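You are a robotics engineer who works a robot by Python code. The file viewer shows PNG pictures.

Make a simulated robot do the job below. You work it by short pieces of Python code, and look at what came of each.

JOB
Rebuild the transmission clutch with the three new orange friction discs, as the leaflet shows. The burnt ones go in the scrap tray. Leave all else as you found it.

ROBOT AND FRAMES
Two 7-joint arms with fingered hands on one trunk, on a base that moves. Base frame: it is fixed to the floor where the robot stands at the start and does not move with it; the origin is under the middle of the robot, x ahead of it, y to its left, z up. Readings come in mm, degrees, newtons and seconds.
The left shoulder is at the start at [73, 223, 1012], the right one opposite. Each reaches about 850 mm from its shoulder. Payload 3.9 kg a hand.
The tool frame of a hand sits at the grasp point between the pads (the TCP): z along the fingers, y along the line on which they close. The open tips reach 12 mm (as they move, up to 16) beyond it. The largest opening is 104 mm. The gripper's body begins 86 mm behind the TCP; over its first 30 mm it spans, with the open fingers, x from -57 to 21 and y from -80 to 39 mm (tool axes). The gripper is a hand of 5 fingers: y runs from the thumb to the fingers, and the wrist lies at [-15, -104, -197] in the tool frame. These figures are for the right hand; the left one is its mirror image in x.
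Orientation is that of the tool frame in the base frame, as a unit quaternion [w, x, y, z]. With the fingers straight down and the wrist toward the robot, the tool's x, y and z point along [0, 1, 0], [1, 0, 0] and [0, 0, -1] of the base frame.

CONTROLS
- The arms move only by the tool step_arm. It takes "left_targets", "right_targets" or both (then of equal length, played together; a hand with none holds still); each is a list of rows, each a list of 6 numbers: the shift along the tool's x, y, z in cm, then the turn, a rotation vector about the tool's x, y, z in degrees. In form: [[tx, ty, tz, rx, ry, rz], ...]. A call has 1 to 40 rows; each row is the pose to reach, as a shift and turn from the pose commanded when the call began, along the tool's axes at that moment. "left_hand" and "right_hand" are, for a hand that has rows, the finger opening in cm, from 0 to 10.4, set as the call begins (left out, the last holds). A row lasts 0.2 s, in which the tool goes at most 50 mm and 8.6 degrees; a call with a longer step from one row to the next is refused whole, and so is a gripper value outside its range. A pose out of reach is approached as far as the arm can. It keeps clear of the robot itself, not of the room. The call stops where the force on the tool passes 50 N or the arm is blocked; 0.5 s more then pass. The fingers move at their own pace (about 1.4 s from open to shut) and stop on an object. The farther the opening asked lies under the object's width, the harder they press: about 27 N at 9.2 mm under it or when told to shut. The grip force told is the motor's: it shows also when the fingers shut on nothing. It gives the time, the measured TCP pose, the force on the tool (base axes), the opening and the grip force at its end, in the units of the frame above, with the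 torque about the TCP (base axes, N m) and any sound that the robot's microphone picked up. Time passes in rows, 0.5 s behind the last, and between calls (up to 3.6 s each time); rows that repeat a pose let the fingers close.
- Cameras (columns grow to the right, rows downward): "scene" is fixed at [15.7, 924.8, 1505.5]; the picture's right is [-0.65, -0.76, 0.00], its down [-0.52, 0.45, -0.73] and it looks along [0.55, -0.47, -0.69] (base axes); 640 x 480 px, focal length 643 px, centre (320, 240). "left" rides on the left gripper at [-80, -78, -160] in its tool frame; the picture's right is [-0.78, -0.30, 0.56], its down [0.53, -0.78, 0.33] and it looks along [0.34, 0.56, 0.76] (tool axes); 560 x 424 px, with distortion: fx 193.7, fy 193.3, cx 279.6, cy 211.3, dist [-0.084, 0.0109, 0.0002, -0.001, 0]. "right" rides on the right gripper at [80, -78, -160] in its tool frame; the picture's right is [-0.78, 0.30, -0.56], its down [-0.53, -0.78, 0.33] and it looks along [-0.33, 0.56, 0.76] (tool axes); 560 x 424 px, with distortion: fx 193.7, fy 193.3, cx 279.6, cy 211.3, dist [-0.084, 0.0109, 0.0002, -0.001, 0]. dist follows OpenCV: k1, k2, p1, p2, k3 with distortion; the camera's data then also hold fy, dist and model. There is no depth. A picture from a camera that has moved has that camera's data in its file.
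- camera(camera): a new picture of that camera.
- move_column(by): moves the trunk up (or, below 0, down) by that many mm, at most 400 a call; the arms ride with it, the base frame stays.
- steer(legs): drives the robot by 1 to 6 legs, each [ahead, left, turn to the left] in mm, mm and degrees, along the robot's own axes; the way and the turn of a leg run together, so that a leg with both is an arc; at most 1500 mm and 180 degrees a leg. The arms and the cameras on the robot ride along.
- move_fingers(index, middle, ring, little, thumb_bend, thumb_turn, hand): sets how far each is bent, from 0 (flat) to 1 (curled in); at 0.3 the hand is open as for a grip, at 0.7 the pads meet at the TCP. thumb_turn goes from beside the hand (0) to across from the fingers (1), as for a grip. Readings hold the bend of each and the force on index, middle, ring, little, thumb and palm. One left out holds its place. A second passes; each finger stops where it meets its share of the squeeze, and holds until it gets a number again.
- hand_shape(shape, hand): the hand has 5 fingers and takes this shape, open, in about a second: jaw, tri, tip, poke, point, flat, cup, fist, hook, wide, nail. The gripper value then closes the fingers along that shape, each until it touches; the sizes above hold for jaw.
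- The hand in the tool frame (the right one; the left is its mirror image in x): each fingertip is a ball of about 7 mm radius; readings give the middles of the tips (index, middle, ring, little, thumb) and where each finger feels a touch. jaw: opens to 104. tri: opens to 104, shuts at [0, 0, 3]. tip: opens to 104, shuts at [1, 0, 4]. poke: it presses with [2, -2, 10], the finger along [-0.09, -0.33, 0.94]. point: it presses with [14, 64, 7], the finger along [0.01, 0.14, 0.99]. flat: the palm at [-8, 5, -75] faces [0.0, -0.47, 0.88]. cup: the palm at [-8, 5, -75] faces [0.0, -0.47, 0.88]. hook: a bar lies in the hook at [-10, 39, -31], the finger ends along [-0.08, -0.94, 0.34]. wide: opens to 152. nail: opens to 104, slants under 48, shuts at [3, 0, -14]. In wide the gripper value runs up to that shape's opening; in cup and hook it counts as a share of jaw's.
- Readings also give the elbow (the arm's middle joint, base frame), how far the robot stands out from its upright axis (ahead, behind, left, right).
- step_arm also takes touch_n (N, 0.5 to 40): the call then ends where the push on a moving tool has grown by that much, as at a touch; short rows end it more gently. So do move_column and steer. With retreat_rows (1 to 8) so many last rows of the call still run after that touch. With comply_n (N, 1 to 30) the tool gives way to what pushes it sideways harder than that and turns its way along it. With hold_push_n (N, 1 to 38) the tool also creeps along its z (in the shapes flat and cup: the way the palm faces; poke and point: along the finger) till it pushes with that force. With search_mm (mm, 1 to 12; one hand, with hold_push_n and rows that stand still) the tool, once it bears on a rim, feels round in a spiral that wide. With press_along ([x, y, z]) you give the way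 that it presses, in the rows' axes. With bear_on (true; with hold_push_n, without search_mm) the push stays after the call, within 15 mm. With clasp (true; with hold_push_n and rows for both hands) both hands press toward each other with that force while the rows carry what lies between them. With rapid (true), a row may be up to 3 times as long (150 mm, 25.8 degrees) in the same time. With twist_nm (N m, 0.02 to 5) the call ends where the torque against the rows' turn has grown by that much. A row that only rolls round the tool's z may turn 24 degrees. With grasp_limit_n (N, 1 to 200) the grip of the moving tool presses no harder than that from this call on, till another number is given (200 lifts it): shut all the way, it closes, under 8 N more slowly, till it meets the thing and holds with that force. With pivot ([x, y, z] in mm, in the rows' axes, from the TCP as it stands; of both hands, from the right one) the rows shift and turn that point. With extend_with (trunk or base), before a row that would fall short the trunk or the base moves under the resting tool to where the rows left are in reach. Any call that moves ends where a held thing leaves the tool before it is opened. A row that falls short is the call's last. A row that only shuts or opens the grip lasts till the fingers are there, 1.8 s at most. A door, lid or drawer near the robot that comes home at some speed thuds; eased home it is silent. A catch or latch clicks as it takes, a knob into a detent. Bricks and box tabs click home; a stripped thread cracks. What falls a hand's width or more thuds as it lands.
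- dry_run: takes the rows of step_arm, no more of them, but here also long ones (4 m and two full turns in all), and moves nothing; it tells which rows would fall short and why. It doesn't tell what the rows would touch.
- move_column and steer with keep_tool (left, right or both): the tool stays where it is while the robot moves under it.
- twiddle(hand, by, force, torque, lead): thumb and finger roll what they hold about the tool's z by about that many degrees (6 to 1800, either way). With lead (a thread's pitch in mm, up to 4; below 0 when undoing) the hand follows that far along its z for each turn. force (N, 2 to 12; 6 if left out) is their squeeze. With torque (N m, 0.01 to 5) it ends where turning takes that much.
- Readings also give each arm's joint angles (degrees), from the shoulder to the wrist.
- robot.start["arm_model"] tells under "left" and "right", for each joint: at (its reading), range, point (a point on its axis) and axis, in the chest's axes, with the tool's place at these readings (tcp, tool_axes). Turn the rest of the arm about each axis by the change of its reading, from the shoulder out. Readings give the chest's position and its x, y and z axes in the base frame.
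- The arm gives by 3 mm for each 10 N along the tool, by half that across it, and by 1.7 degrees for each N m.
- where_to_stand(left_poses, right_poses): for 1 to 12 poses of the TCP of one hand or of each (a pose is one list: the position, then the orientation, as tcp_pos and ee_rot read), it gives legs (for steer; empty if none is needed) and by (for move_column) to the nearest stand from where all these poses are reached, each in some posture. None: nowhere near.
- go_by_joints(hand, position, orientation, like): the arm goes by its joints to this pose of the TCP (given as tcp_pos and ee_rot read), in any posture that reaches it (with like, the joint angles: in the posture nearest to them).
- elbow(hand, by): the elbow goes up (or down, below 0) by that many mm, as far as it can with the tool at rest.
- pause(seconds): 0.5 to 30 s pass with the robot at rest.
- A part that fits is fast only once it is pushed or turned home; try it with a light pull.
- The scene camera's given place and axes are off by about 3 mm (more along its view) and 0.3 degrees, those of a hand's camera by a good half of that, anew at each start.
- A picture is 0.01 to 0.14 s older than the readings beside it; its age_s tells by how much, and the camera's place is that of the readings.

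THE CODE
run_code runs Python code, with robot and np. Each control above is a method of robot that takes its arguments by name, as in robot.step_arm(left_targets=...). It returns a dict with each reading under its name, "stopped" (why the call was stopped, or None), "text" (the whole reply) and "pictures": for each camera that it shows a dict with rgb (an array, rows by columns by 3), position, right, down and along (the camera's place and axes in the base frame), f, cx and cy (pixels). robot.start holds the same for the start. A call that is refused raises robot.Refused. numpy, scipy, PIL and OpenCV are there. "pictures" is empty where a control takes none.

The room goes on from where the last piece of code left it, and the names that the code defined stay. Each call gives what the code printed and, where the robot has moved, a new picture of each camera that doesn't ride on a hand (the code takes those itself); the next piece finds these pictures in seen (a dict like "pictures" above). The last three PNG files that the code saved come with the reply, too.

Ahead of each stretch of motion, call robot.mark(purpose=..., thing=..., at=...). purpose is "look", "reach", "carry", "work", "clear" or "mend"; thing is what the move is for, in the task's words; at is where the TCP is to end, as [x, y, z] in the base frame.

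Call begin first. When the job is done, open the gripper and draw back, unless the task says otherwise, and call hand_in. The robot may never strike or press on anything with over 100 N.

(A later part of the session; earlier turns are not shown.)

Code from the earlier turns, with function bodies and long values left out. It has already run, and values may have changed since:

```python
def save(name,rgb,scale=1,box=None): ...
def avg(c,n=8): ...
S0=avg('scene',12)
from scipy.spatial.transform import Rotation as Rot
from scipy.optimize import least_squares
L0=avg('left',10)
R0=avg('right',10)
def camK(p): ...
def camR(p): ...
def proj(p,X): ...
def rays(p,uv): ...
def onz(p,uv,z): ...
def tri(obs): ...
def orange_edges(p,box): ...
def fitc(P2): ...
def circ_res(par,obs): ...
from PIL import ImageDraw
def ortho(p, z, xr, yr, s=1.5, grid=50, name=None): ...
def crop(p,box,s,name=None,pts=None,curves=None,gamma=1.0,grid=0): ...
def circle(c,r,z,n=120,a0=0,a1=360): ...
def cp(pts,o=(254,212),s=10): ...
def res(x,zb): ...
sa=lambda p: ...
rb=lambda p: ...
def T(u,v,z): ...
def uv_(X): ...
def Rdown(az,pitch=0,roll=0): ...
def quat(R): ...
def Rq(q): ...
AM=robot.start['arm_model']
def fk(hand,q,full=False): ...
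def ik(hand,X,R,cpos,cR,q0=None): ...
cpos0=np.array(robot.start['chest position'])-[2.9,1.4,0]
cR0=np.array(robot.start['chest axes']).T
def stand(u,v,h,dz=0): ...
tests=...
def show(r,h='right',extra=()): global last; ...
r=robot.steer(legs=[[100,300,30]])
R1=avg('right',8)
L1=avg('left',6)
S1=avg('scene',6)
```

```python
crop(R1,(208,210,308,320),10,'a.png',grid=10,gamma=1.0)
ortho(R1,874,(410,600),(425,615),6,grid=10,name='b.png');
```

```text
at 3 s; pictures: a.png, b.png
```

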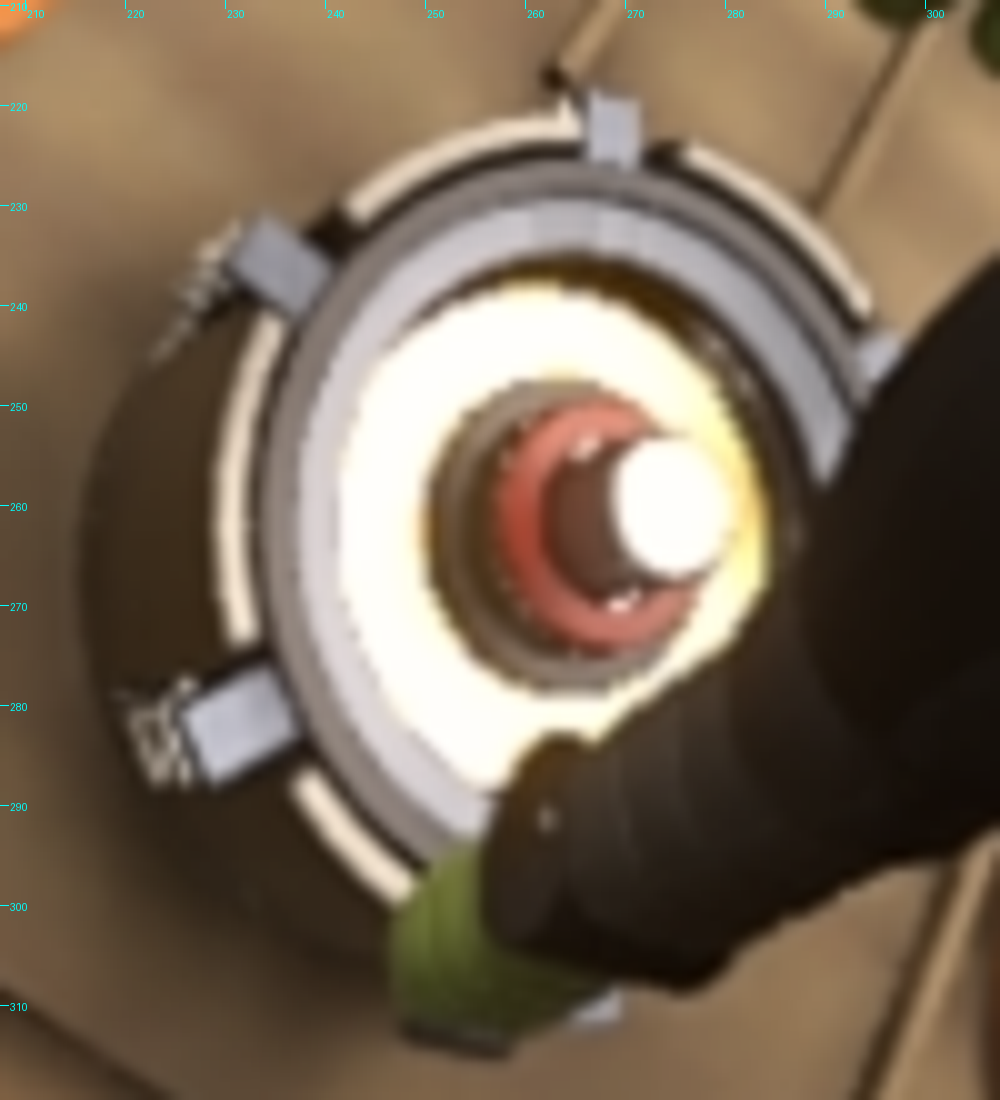

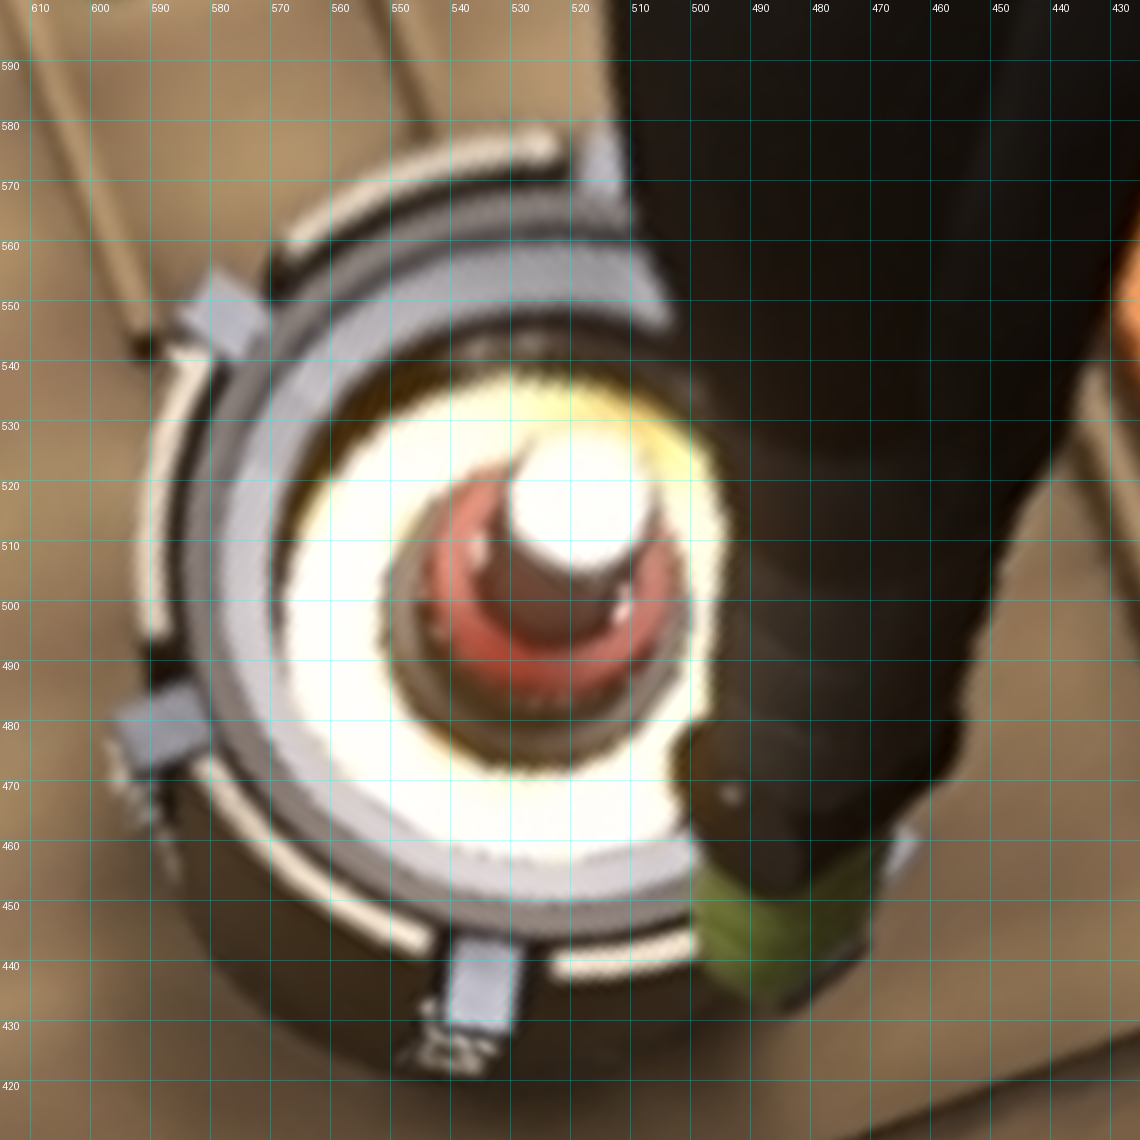

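```python
VIEWS=[]
def snap(c='right',n=6,tag=''):
    p=avg(c,n); p['cam']=c; p['tag']=tag
    if c!='scene':
        p['tcp']=np.array(last[c+'_tcp_pos']); p['R']=Rq(last[c+'_ee_rot'])
    p['read']={k:v for k,v in last.items() if k not in('pictures','text','arm_model')}
    VIEWS.append(p); return p
for p,c,rd,tag in [(S0,'scene',robot.start,'S0'),(R0,'right',robot.start,'R0'),(L0,'left',robot.start,'L0'),(S1,'scene',last,'S1'),(R1,'right',last,'R1'),(L1,'left',last,'L1')]:
    p['cam']=c; p['tag']=tag; p['read']={k:v for k,v in rd.items() if k not in('pictures','text','arm_model')}
    if c!='scene': p['tcp']=np.array(rd[c+'_tcp_pos']); p['R']=Rq(rd[c+'_ee_rot'])
    VIEWS.append(p)
robot.mark(purpose='reach',thing='transmission clutch',at=[524,602,996])
r=robot.steer(legs=[[84,0,0]]); show(r,extra=('robot x, y, heading','chest position','chest axes'))
r=robot.hand_shape(shape='nail',hand='right'); show(r)
S2=snap('scene',6,'S2'); R2=snap('right',8,'R2'); L2=snap('left',6,'L2')
crop(R2,(0,0,560,424),2,'a.png',grid=50)
crop(S2,(160,80,340,250),6,'b.png',gamma=0.7,grid=20)
crop(L2,(0,0,560,424),2,'c.png',grid=50);
```

```text
stopped: None | clock 4.3
   tcp_pos [521.9, 601.9, 995.5]
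   ee_rot [0.0, 0.498, 0.867, -0.001]
   contact_force [-0.1, 0.3, -0.1]
   moment [0.01, -0.01, -0.01]
   grip_width 103.4
   finger_force 0.0
   shape jaw
   bend [0.3, 0.3, 0.3, 0.3, 0.3, 0.97]
   finger forces [0.1, 0.1, 0.1, 0.0, 0.0, 0.0]
   fingertips [[5.9, 57.2, 3.1], [-10.7, 58.9, 3.7], [-28.3, 59.6, -0.3], [-42.2, 56.9, -18.9], [0.1, -59.1, 2.6]]
   joint angles [110.1, 14.7, -64.3, 103.2, -115.7, 111.5, -103.0]
  * robot x, y, heading [91.6, 348.4, 30.4]
  * chest position [121.0, 367.6, 1020.9]
  * chest axes [[0.8433, 0.4902, -0.2203], [-0.5029, 0.8644, -0.0019], [0.1894, 0.1124, 0.9754]]
stopped: None | clock 5.2
   tcp_pos [522.4, 602.1, 995.2]
   ee_rot [0.0, 0.498, 0.867, -0.001]
   contact_force [-0.3, -0.2, 0.0]
   moment [-0.04, 0.01, 0.01]
   grip_width 103.6
   finger_force 0.1
   shape nail
   bend [0.3, 0.9, 0.92, 0.93, 0.3, 0.97]
   finger forces [0.1, 0.0, 0.0, 0.0, 0.1, 0.0]
   fingertips [[0.4, 57.6, 3.1], [-9.5, -4.4, -43.2], [-24.8, -7.9, -50.2], [-36.9, -8.5, -56.7], [0.1, -59.1, 2.6]]
   joint angles [110.1, 14.7, -64.3, 103.1, -115.8, 111.5, -103.1]
at 5 s; pictures: scene, a.png, b.png, c.png
```

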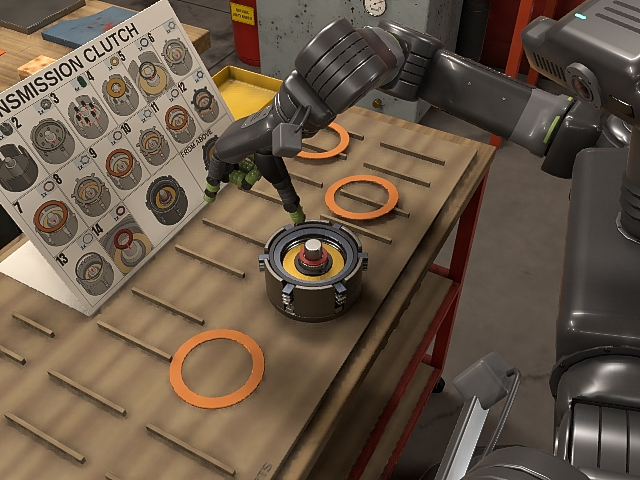

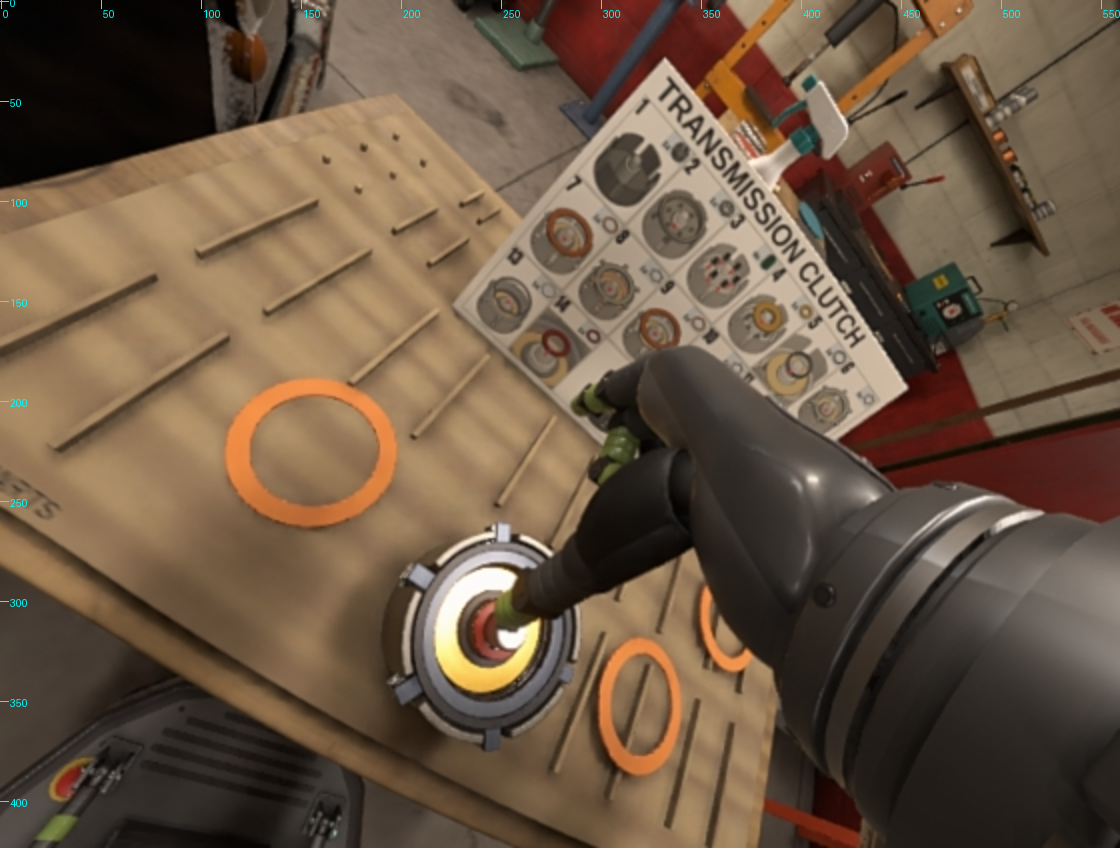

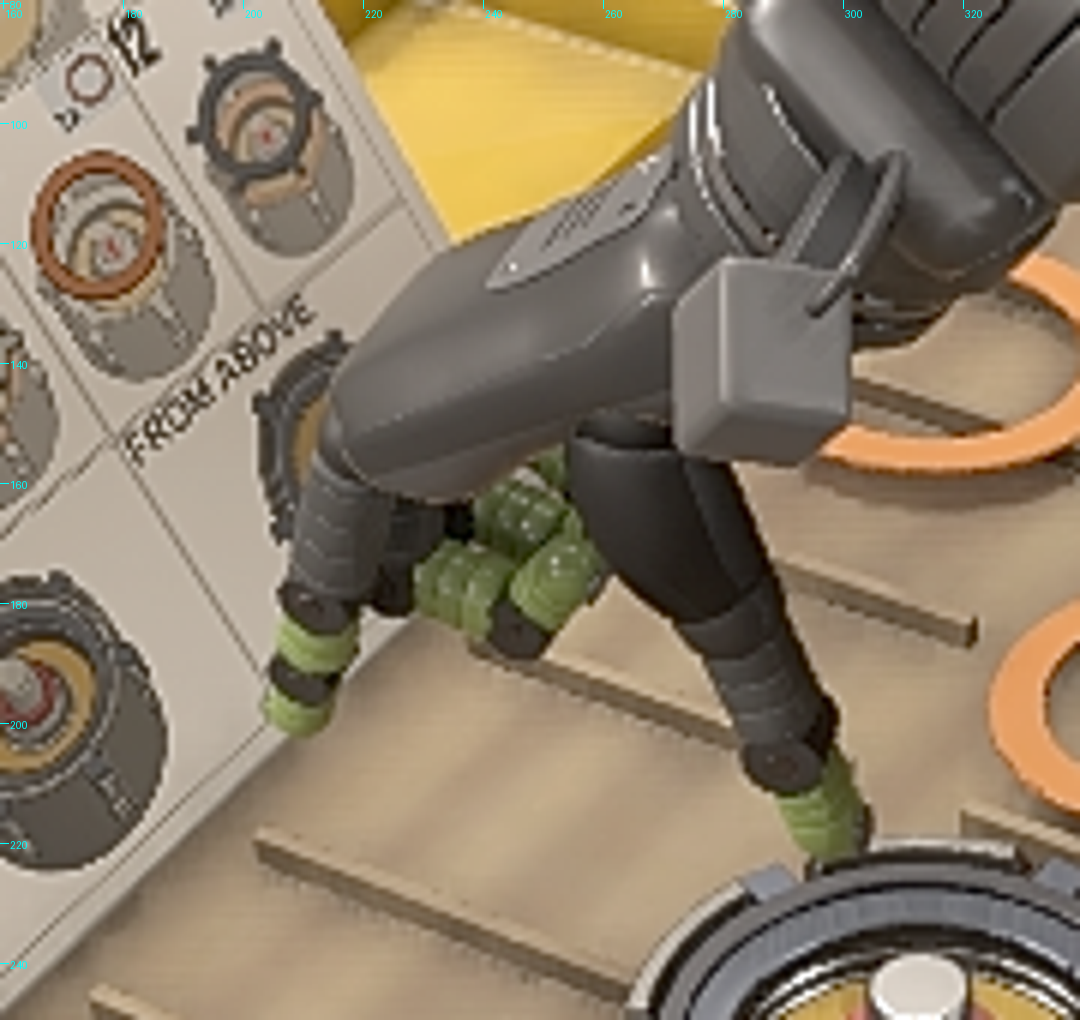

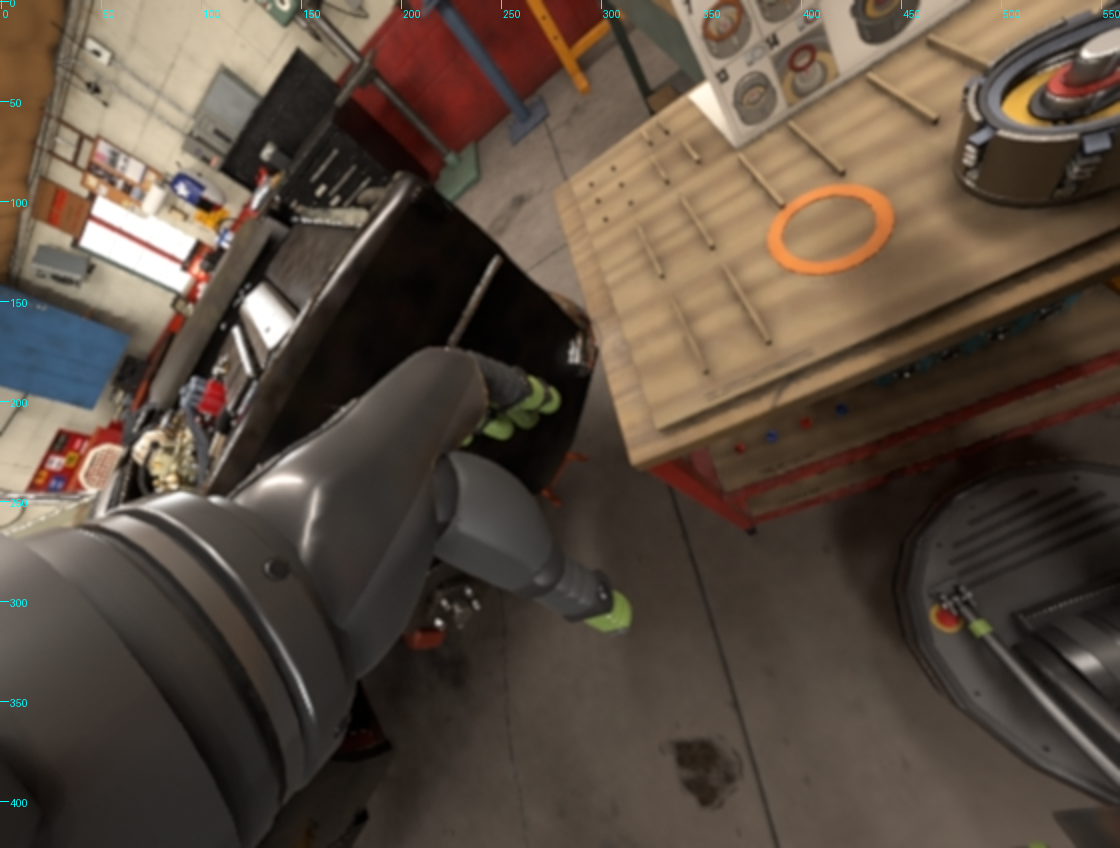

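```python
from scipy.ndimage import map_coordinates, gaussian_filter
def circ3(c,n,r,ang):
    n=np.array(n,float); n/=np.linalg.norm(n); e1=np.array([1.,0,0]); e1-=n*(e1@n); e1/=np.linalg.norm(e1); e2=np.cross(n,e1)
    a=np.radians(ang); return np.array(c)+r*(np.outer(np.cos(a),e1)+np.outer(np.sin(a),e2))
def feat(p,kind):
    im=p['rgb'].astype(float)
    if kind=='orange': return im[...,0]-im[...,1]
    if kind=='gold': return im[...,0]-im[...,2]
    if kind=='R': return im[...,0]
    return im.mean(2)
def find_edges(p,c,n,r,ang,kind,sign,w=3.0,thr=6):
    # sign=+1: feature rises going outward
    f=feat(p,kind); P0=proj(p,circ3(c,n,r,ang)); P1=proj(p,circ3(c,n,r,ang+0.5)); Po=proj(p,circ3(c,n,r+1,ang))
    t=P1-P0; t/=np.linalg.norm(t,axis=1)[:,None]; nn=np.c_[t[:,1],-t[:,0]]; nn*=np.sign(((Po-P0)*nn).sum(1))[:,None]
    s=np.arange(-w-1,w+1.01,0.1); out=[]
    for i in range(len(ang)):
        if not(5<P0[i,0]<f.shape[1]-5 and 5<P0[i,1]<f.shape[0]-5): continue
        pr=np.mean([map_coordinates(f,[P0[i,1]+s*nn[i,1]+k*t[i,1],P0[i,0]+s*nn[i,0]+k*t[i,0]],order=1) for k in(-1,-.5,0,.5,1)],0)
        g=sign*np.gradient(gaussian_filter(pr,4),0.1); j=10+np.argmax(g[10:-10])
        if g[j]>thr and 10<j<len(s)-11: out.append(P0[i]+s[j]*nn[i])
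    return np.array(out).reshape(-1,2)
DISC={'A':([770.4,285.8,825.5],[0,0,1]),'B':([600,332.5,820.4],[.084,.025,1]),'C':([474,706.5,817],[0,0,1])}
ang=np.arange(0,360,6.)
OBS=[]
for p,names in [(S0,'ABC'),(R0,'AB'),(R1,'BC'),(R2,'BC'),(L0,'AB'),(L2,'C')]:
    for k in names:
        c,n=DISC[k]
        a=find_edges(p,c,n,61,ang,'orange',-1,4,12); b=find_edges(p,c,n,46,ang,'orange',1,4,12)
        OBS+= [(p,k,0,a),(p,k,1,b)]; print(p['tag'],k,len(a),len(b))
def corr(p,cal):
    q=dict(p); d=cal[p['cam']]; Rc=camR(p)
    U_,_,Vt=np.linalg.svd(Rc); Rc=U_@Vt
    q['position']=np.array(p['position'])+Rc.T@d[:3]
    Rn=Rot.from_rotvec(np.radians(d[3:6])).as_matrix()@Rc
    q['right'],q['down'],q['along']=Rn; return q
def cres(p,uv,c,n,r):
    n=np.array(n,float); n/=np.linalg.norm(n); v=rays(p,uv); t=((c-p['position'])@n)/(v@n); X=p['position']+v*t[:,None]
    d=X-c; return np.linalg.norm(d,axis=1)-r
def unpack(x):
    cal={'scene':x[0:6],'right':x[6:12],'left':x[12:18]}
    D={'A':(x[18:21],[0,0,1]),'B':(x[21:24],[x[24],x[25],1]),'C':(x[26:29],[0,0,1])}
    return cal,D,x[29:31],x[31:34]
def f(x):
    cal,D,rr,bl=unpack(x); out=[]
    for p,k,i,uv in OBS:
        b=bl[['scene','right','left'].index(p['cam'])]*(1 if i==0 else -1)
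        out.append(cres(corr(p,cal),uv,*D[k],rr[i]+b)/(2.0 if p['cam']!='left' else 4))
    out.append(x[0:6]/[3,3,5,.3,.3,.3]); out.append(x[6:18]/np.tile([1.7,1.7,2.5,.18,.18,.18],2)); out.append(bl/[0.1,1,2])
    return np.concatenate(out)
x0=np.r_[np.zeros(18),DISC['A'][0],DISC['B'][0],.084,.025,DISC['C'][0],61,46,0,0,0]
s=least_squares(f,x0,loss='soft_l1'); cal,D,rr,bl=unpack(s.x)
print({k:v.round(2) for k,v in cal.items()},D,rr,bl)
sd=np.sqrt(np.diag(np.linalg.inv(s.jac.T@s.jac))); print(sd.round(2))
for p,k,i,uv in OBS: e=cres(corr(p,cal),uv,*D[k],rr[i]); print(p['tag'],k,i,e.mean().round(2),e.std().round(2))
crop(R2,(185,255,300,380),9,'a.png',grid=10,gamma=0.8)
ortho(corr(R2,cal),874,(410,600),(425,615),6,grid=10,name='b.png');
```

```text
S0 A 60 60
S0 B 60 60
S0 C 60 60
R0 A 60 60
R0 B 60 60
R1 B 60 60
R1 C 60 60
R2 B 60 60
R2 C 60 60
L0 A 60 60
L0 B 60 60
L2 C 60 60
{'scene': array([-6.9 , -1.62, -3.65,  0.09,  0.07, -0.13]), 'right': array([ 2.22, -0.32,  1.21, -0.46, -0.07, -0.16]), 'left': array([ 0.93, -0.64,  4.22, -0.26, -0.06,  0.02])} {'A': (array([779.51551976, 289.48250358, 823.08533537]), [0, 0, 1]), 'B': (array([606.94216452, 335.85947149, 817.44151685]), [np.float64(0.0825155107439349), np.float64(0.015842494936476263), 1]), 'C': (array([481.83233194, 712.43195712, 812.58449082]), [0, 0, 1])} [62.19030291 45.93155385] [-0.00187805  0.01374149  0.7425585 ]
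[3.02 2.49 2.38 0.13 0.17 0.14 1.99 1.34 2.34 0.11 0.11 0.07 1.6  1.5
 2.57 0.18 0.14 0.12 2.43 1.95 2.65 2.09 1.66 2.52 0.   0.   2.03 1.61
 2.55 0.21 0.19 0.1  0.17 0.26]
S0 A 0 0.33 0.56
S0 A 1 -0.2 0.41
S0 B 0 -0.05 0.29
S0 B 1 -0.17 0.46
S0 C 0 -0.2 0.2
S0 C 1 0.43 0.21
R0 A 0 0.49 0.63
R0 A 1 -0.44 0.33
R0 B 0 -0.0 0.25
R0 B 1 -0.04 0.27
R1 B 0 -0.55 2.3
R1 B 1 -0.22 0.56
R1 C 0 -0.22 0.3
R1 C 1 0.36 0.44
R2 B 0 0.26 0.51
R2 B 1 -0.06 0.58
R2 C 0 -0.19 0.53
R2 C 1 0.49 0.44
L0 A 0 1.33 1.19
L0 A 1 -2.02 0.73
L0 B 0 0.22 0.77
L0 B 1 -1.04 0.46
L2 C 0 -0.19 0.72
L2 C 1 -0.15 0.77
at 5 s; pictures: a.png, b.png
```

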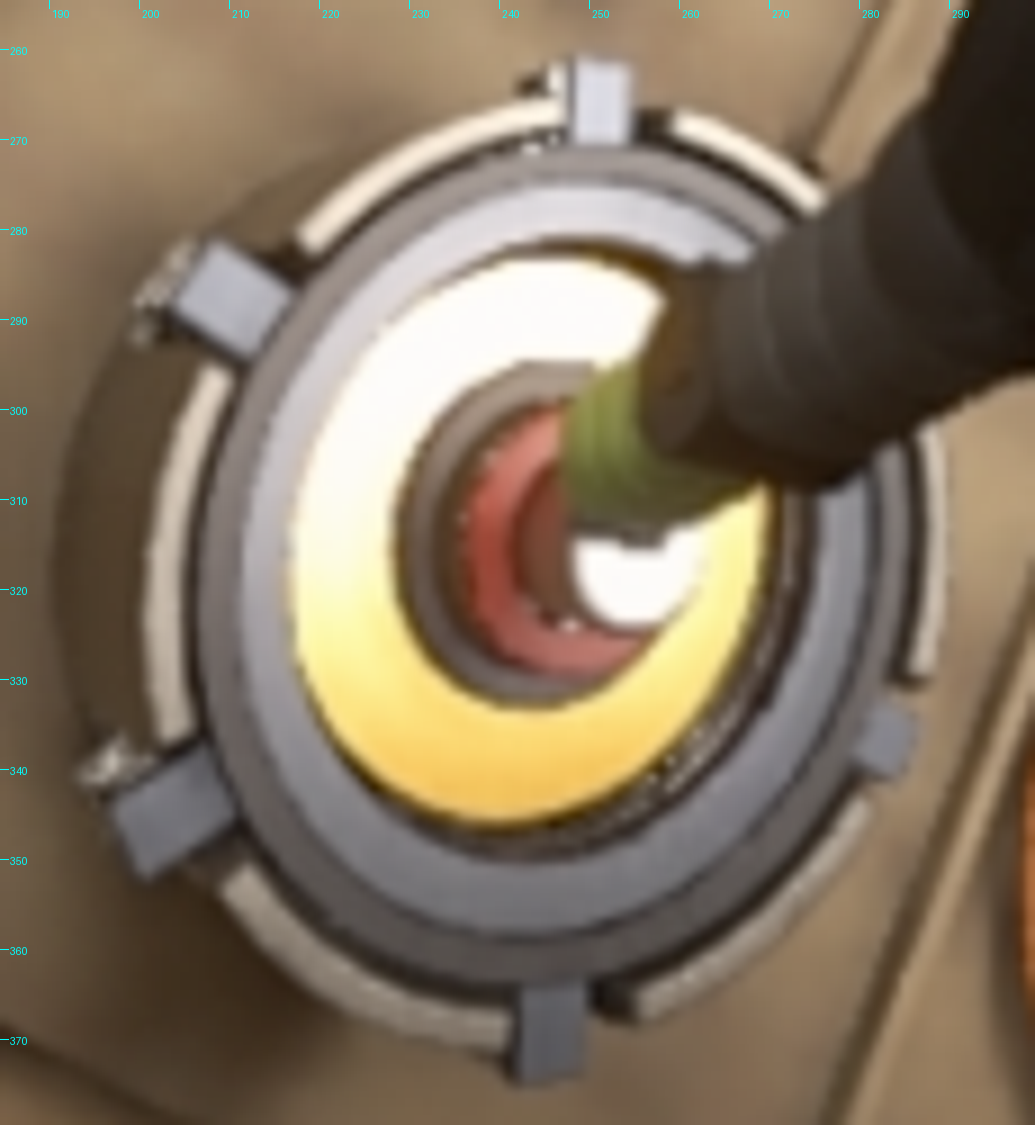

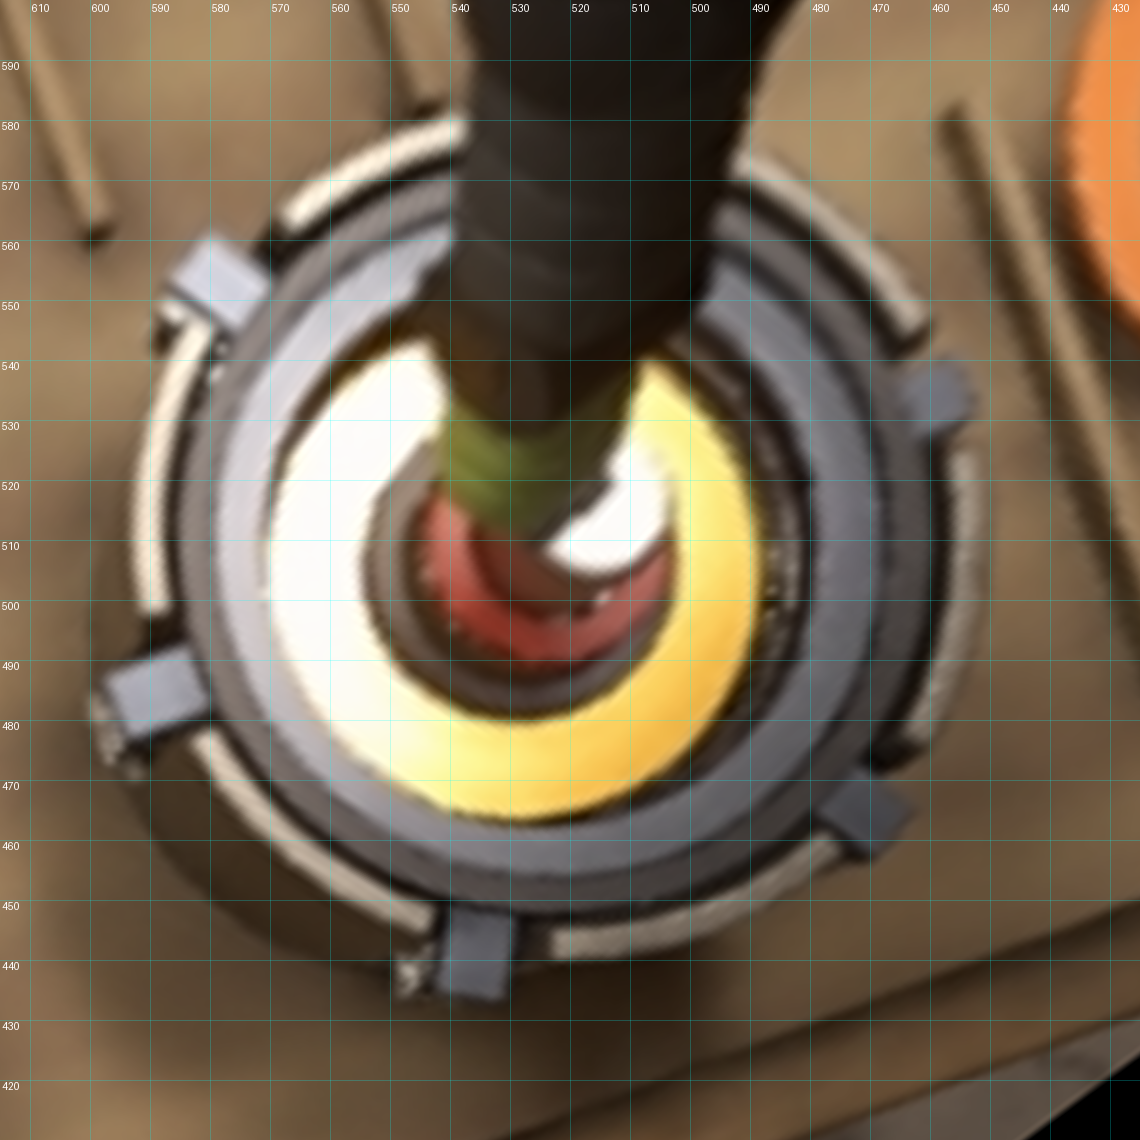

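```python
cal0={'scene':np.zeros(6),'right':np.zeros(6),'left':np.zeros(6)}
def azim(p,c): d=np.array(p['position'])[:2]-c[:2]; return np.degrees(np.arctan2(d[1],d[0]))
def clear_of_slots(a,w=12): return np.abs((a-51+30)%60-30)>w
def visible(p,X,dark=48):
    return np.ones(len(X),bool)
cen={'S0':np.array([503,519.]),'R1':np.array([503,524.]),'R2':np.array([505,524.5])}
occl={'S0':[(-62,-18)],'R1':[(-140,-3)],'R2':[(-30,22)]}
DE={}
for p in (S0,R1,R2):
    c=cen[p['tag']]; az=azim(p,c); A=np.arange(-180,180,4.)
    ok=np.ones(len(A),bool)
    for a0,a1 in occl[p['tag']]: ok&=~((A>a0)&(A<a1))
    rel=np.abs((A-az+180)%360-180)
    e={}
    e['gold']=find_edges(p,np.r_[c,861],[0,0,1],43.4,A[ok&(rel>95)],'gold',-1,2.5,8) if p['tag']!='R1' else find_edges(p,np.r_[c,861],[0,0,1],43.4,A[ok&(rel>95)],'lum',-1,2.5,8)
    e['pin_far']=find_edges(p,np.r_[c,874],[0,0,1],46,A[ok&(rel>90)],'lum',1,2,8)
    e['pin_near']=find_edges(p,np.r_[c,874],[0,0,1],46,A[ok&(rel<55)],'R',-1,2,5)
    e['rimo']=find_edges(p,np.r_[c,880],[0,0,1],69,A[ok&(rel<80)&clear_of_slots(A)],'lum',-1,2,8)
    e['rimi']=find_edges(p,np.r_[c,880],[0,0,1],65,A[ok&clear_of_slots(A)],'lum',1,2,8)
    e['so']=find_edges(p,np.r_[c,878],[0,0,1],61.5,A[ok&clear_of_slots(A)&(rel>50)],'lum',-1,1.5,5)
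    DE[p['tag']]=e; print(p['tag'],az,{k:len(v) for k,v in e.items()})
def drawpts(p,box,s,sets,name,gamma=0.8):
    im=crop(p,box,s,gamma=gamma); d=ImageDraw.Draw(im)
    cols=['red','lime','cyan','magenta','yellow','blue','white']
    for uv,col in zip(sets,cols*3):
        for u,v in uv:
            x,y=(u-box[0]+.5)*s,(v-box[1]+.5)*s; d.ellipse([x-2,y-2,x+2,y+2],fill=col)
    im.save(name)
drawpts(S0,(254,212,374,328),9,list(DE['S0'].values()),'a.png')
drawpts(R2,(185,255,300,380),9,list(DE['R2'].values()),'b.png')
for p in (S0,R1,R2):
    e=DE[p['tag']]; pin=np.r_[e['pin_far'],e['pin_near']]
    s=least_squares(lambda x:cres(p,pin,np.r_[x[:2],874],[0,0,1],x[2]),[503,520,46],loss='soft_l1',f_scale=.3); c=s.x[:2]; print(p['tag'],'plate',s.x.round(2),s.fun.std().round(2))
    for k,r0,z0 in [('gold',43,860),('rimo',69,880),('rimi',65,880),('so',61.5,878)]:
        s=least_squares(lambda x:cres(p,e[k],np.r_[c,x[1]],[0,0,1],x[0]),[r0,z0],loss='soft_l1',f_scale=.3); print('   ',k,s.x.round(2),s.fun.std().round(2))
```

```text
S0 140.214095121058 {'gold': 32, 'pin_far': 34, 'pin_near': 27, 'rimo': 27, 'rimi': 45, 'so': 32}
R1 157.703285977199 {'gold': 16, 'pin_far': 17, 'pin_near': 28, 'rimo': 19, 'rimi': 33, 'so': 18}
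R2 129.64600286524797 {'gold': 26, 'pin_far': 30, 'pin_near': 28, 'rimo': 25, 'rimi': 47, 'so': 33}
S0 plate [501.9  519.93  46.13] 0.42
    gold [ 42.97 860.9 ] 0.27
    rimo [ 68.43 881.67] 0.22
    rimi [ 64.29 882.  ] 0.24
    so [ 61.08 880.29] 0.21
R1 plate [502.91 524.14  45.99] 0.45
    gold [ 43.   860.67] 0.2
    rimo [ 68.03 881.  ] 0.26
    rimi [ 63.89 881.46] 0.34
    so [ 60.23 880.24] 0.1
R2 plate [505.03 523.45  46.34] 0.59
    gold [ 43.1 861.2] 0.41
    rimo [ 69.21 882.6 ] 0.22
    rimi [ 64.53 881.1 ] 0.16
    so [ 61.41 879.42] 0.19
at 5 s; pictures: a.png, b.png
```

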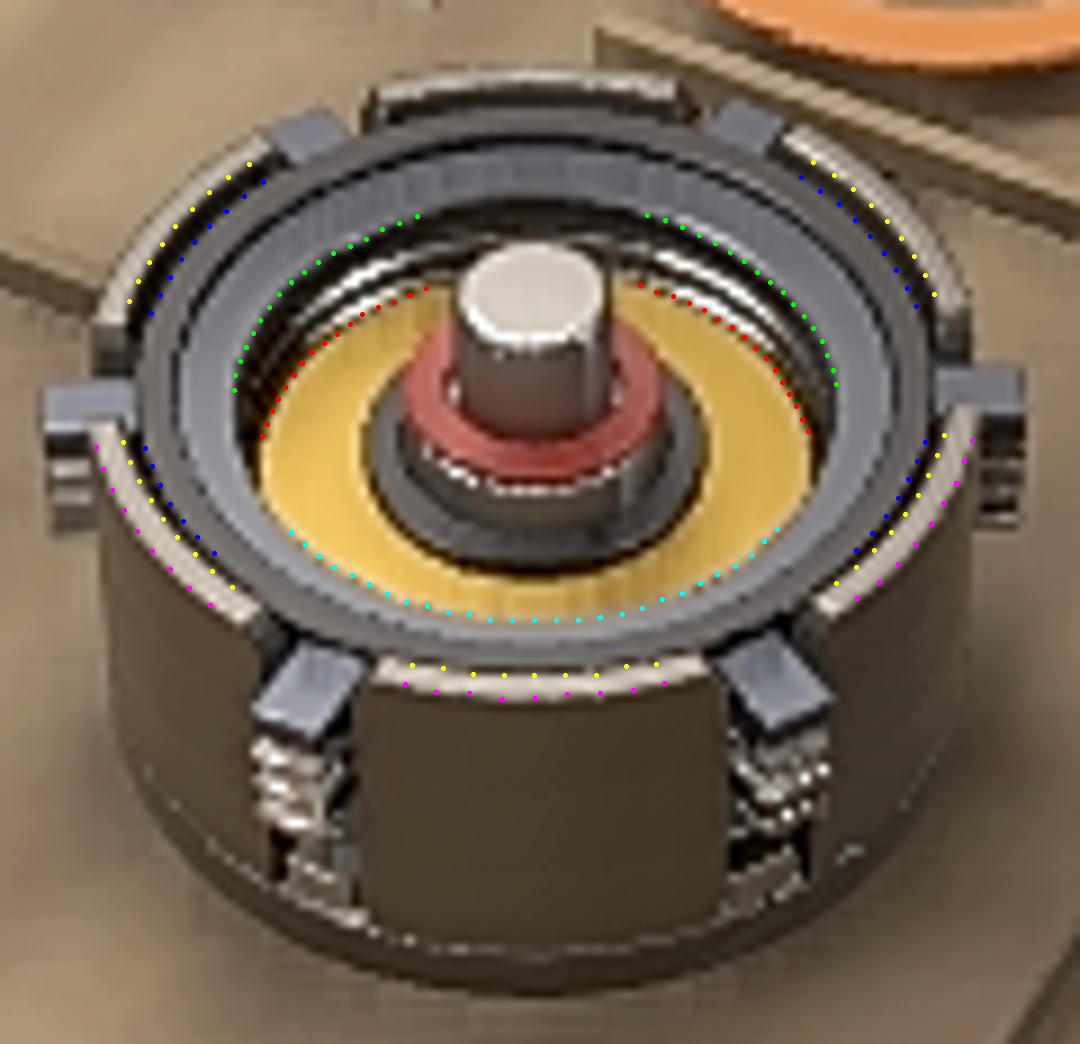

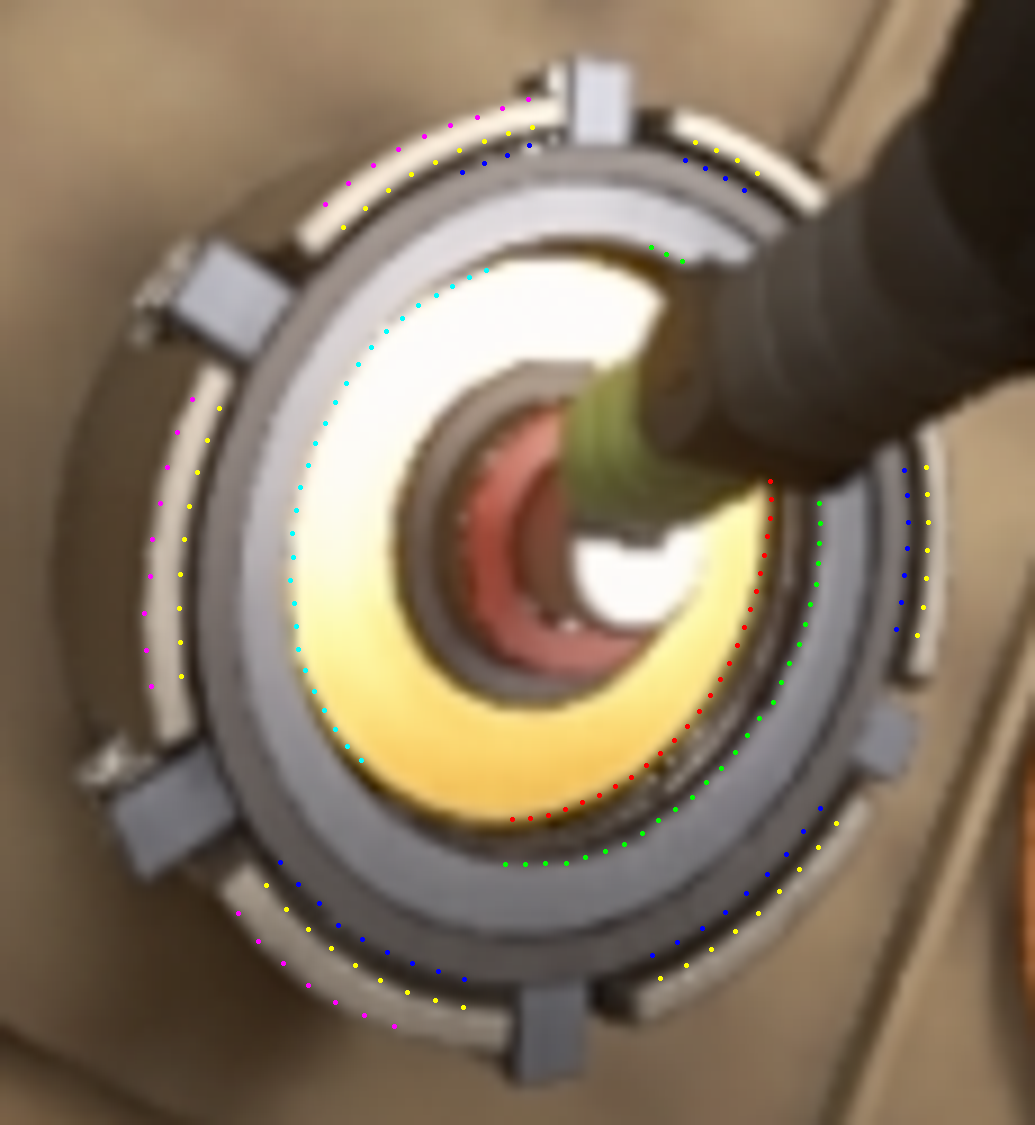

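```python
robot.mark(purpose='reach',thing='large snap ring',at=[504,522,885])
r=robot.move_fingers(hand='right',index=0.0,middle=0.0,ring=0.0,little=0.0,thumb_bend=0.0); show(r)
S3=snap('scene',6,'S3'); R3=snap('right',6,'R3')
def tipsW(r,h='right'):
    return np.array(r[h+'_tcp_pos'])+np.array(r[h+'_fingertips'])@Rq(r[h+'_ee_rot']).T
crop(R3,(160,120,420,400),4,'a.png',grid=50,pts=[(tipsW(r),'red')])
crop(S3,(160,80,340,260),6,'b.png',gamma=0.7,grid=20,pts=[(tipsW(r),'red')]);
```

```text
stopped: None | clock 7.4
   tcp_pos [524.2, 600.7, 997.4]
   ee_rot [0.0, 0.498, 0.867, -0.001]
   contact_force [0.2, 1.2, -0.1]
   moment [0.03, 0.04, -0.03]
   grip_width 142.5
   finger_force 0.1
   shape fingers
   bend [0.11, 0.38, 0.45, 0.56, 0.1, 0.98]
   finger forces [0.0, 0.0, 0.0, 0.1, 0.0, 0.0]
   fingertips [[10.5, 82.5, -11.1], [-9.1, 52.5, -4.4], [-28.5, 43.0, -10.7], [-43.3, 31.7, -24.9], [-2.1, -73.8, -5.1]]
   joint angles [110.2, 14.7, -64.2, 103.2, -115.6, 111.6, -103.1]
  * left_mean force [-0.07, 0.12, 0.13]
  * right_mean force [-0.08, -0.07, -0.05]
at 7 s; pictures: scene, a.png, b.png
```

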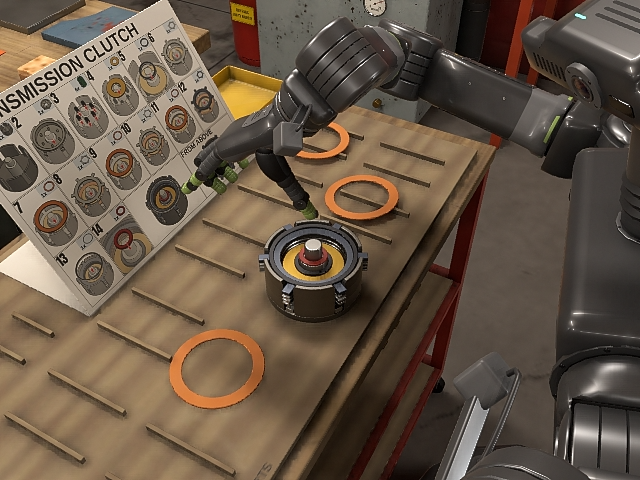

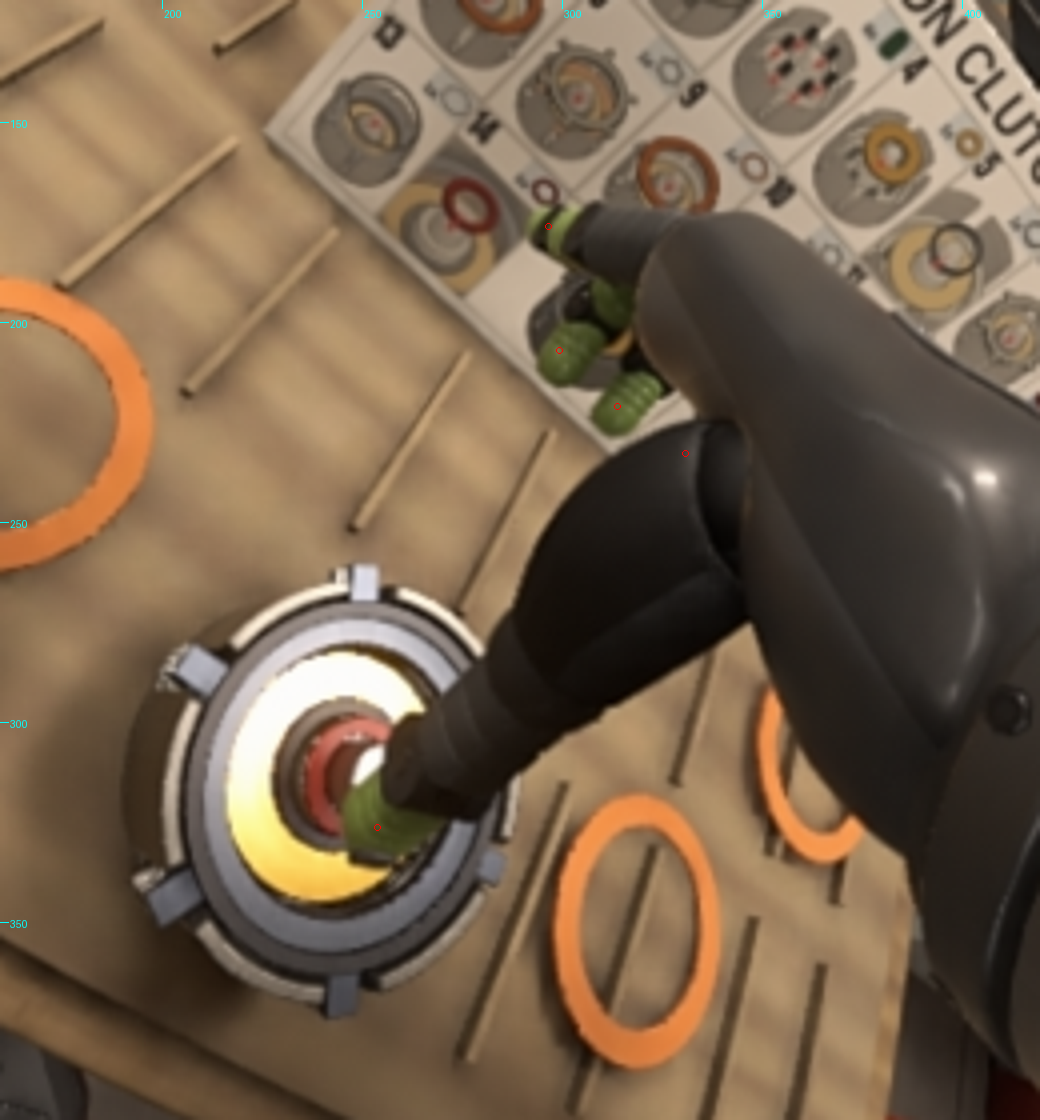

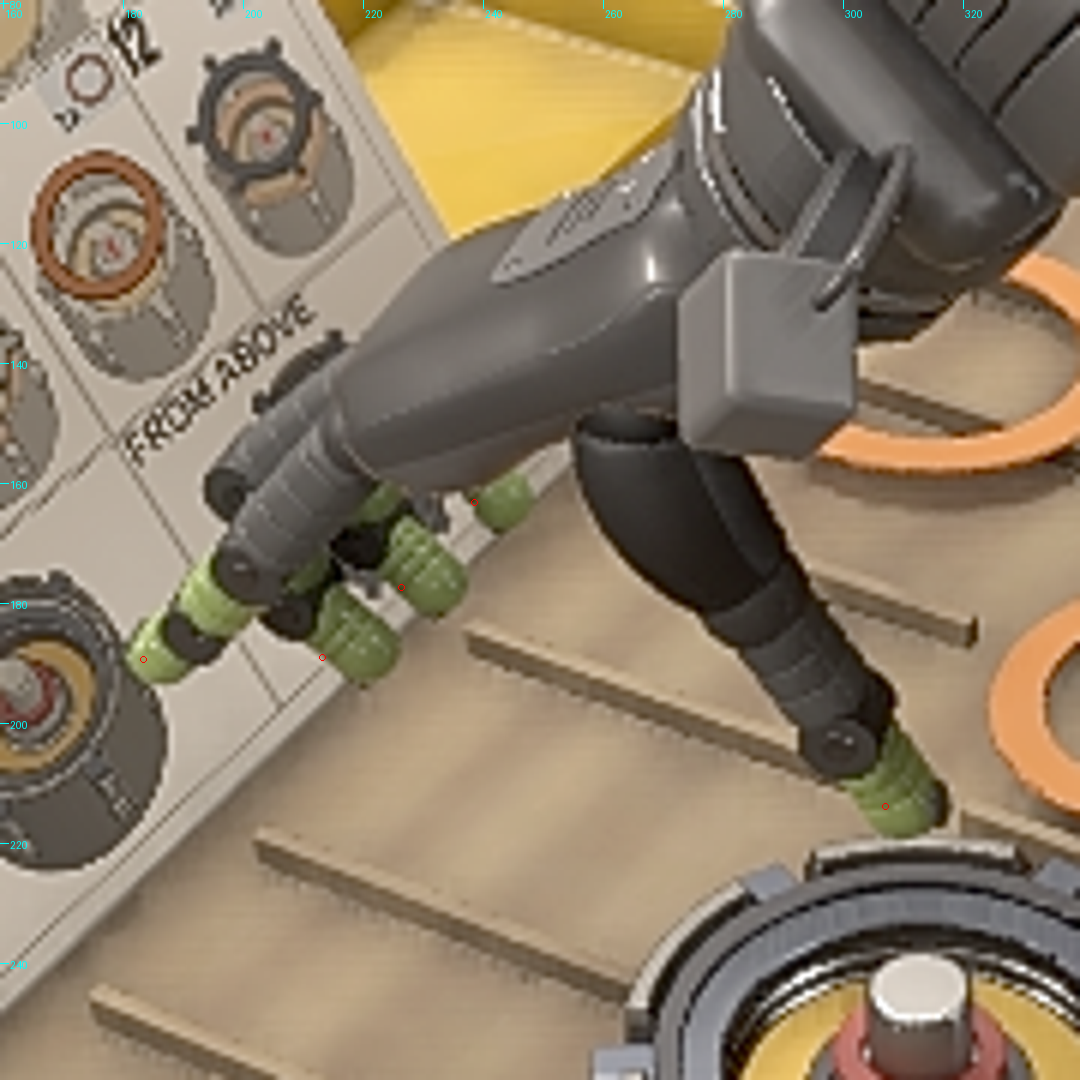

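```python
r=robot.pause(seconds=0.5); show(r)
S3=snap('scene',6,'S3b'); R3=snap('right',6,'R3b')
crop(R3,(160,120,420,400),4,'a.png',grid=50,pts=[(tipsW(r),'red')])
crop(S3,(150,80,340,260),6,'b.png',gamma=0.7,grid=20,pts=[(tipsW(r),'red')]);
print(R3['position'],R2['position'])
```

```text
stopped: None | clock 7.9
   tcp_pos [523.1, 598.8, 996.7]
   ee_rot [0.0, 0.498, 0.867, -0.001]
   contact_force [1.2, 0.3, 0.2]
   moment [0.0, 0.0, -0.01]
   grip_width 150.2
   finger_force 0.1
   shape fingers
   bend [0.05, 0.24, 0.3, 0.41, 0.1, 0.96]
   finger forces [0.0, 0.0, 0.1, 0.0, 0.0, 0.0]
   fingertips [[11.1, 89.7, -16.6], [-11.6, 69.9, -7.5], [-30.3, 61.8, -11.6], [-46.2, 49.1, -26.7], [-2.4, -75.2, -5.1]]
   joint angles [110.2, 14.8, -64.1, 103.4, -115.5, 111.7, -103.0]
  * left_mean force [0.16, -0.23, -0.09]
  * right_mean force [0.36, 0.04, -0.44]
[ 415.3  628.3 1157.2] [ 417.   630.7 1156.5]
at 8 s; pictures: scene, a.png, b.png
```

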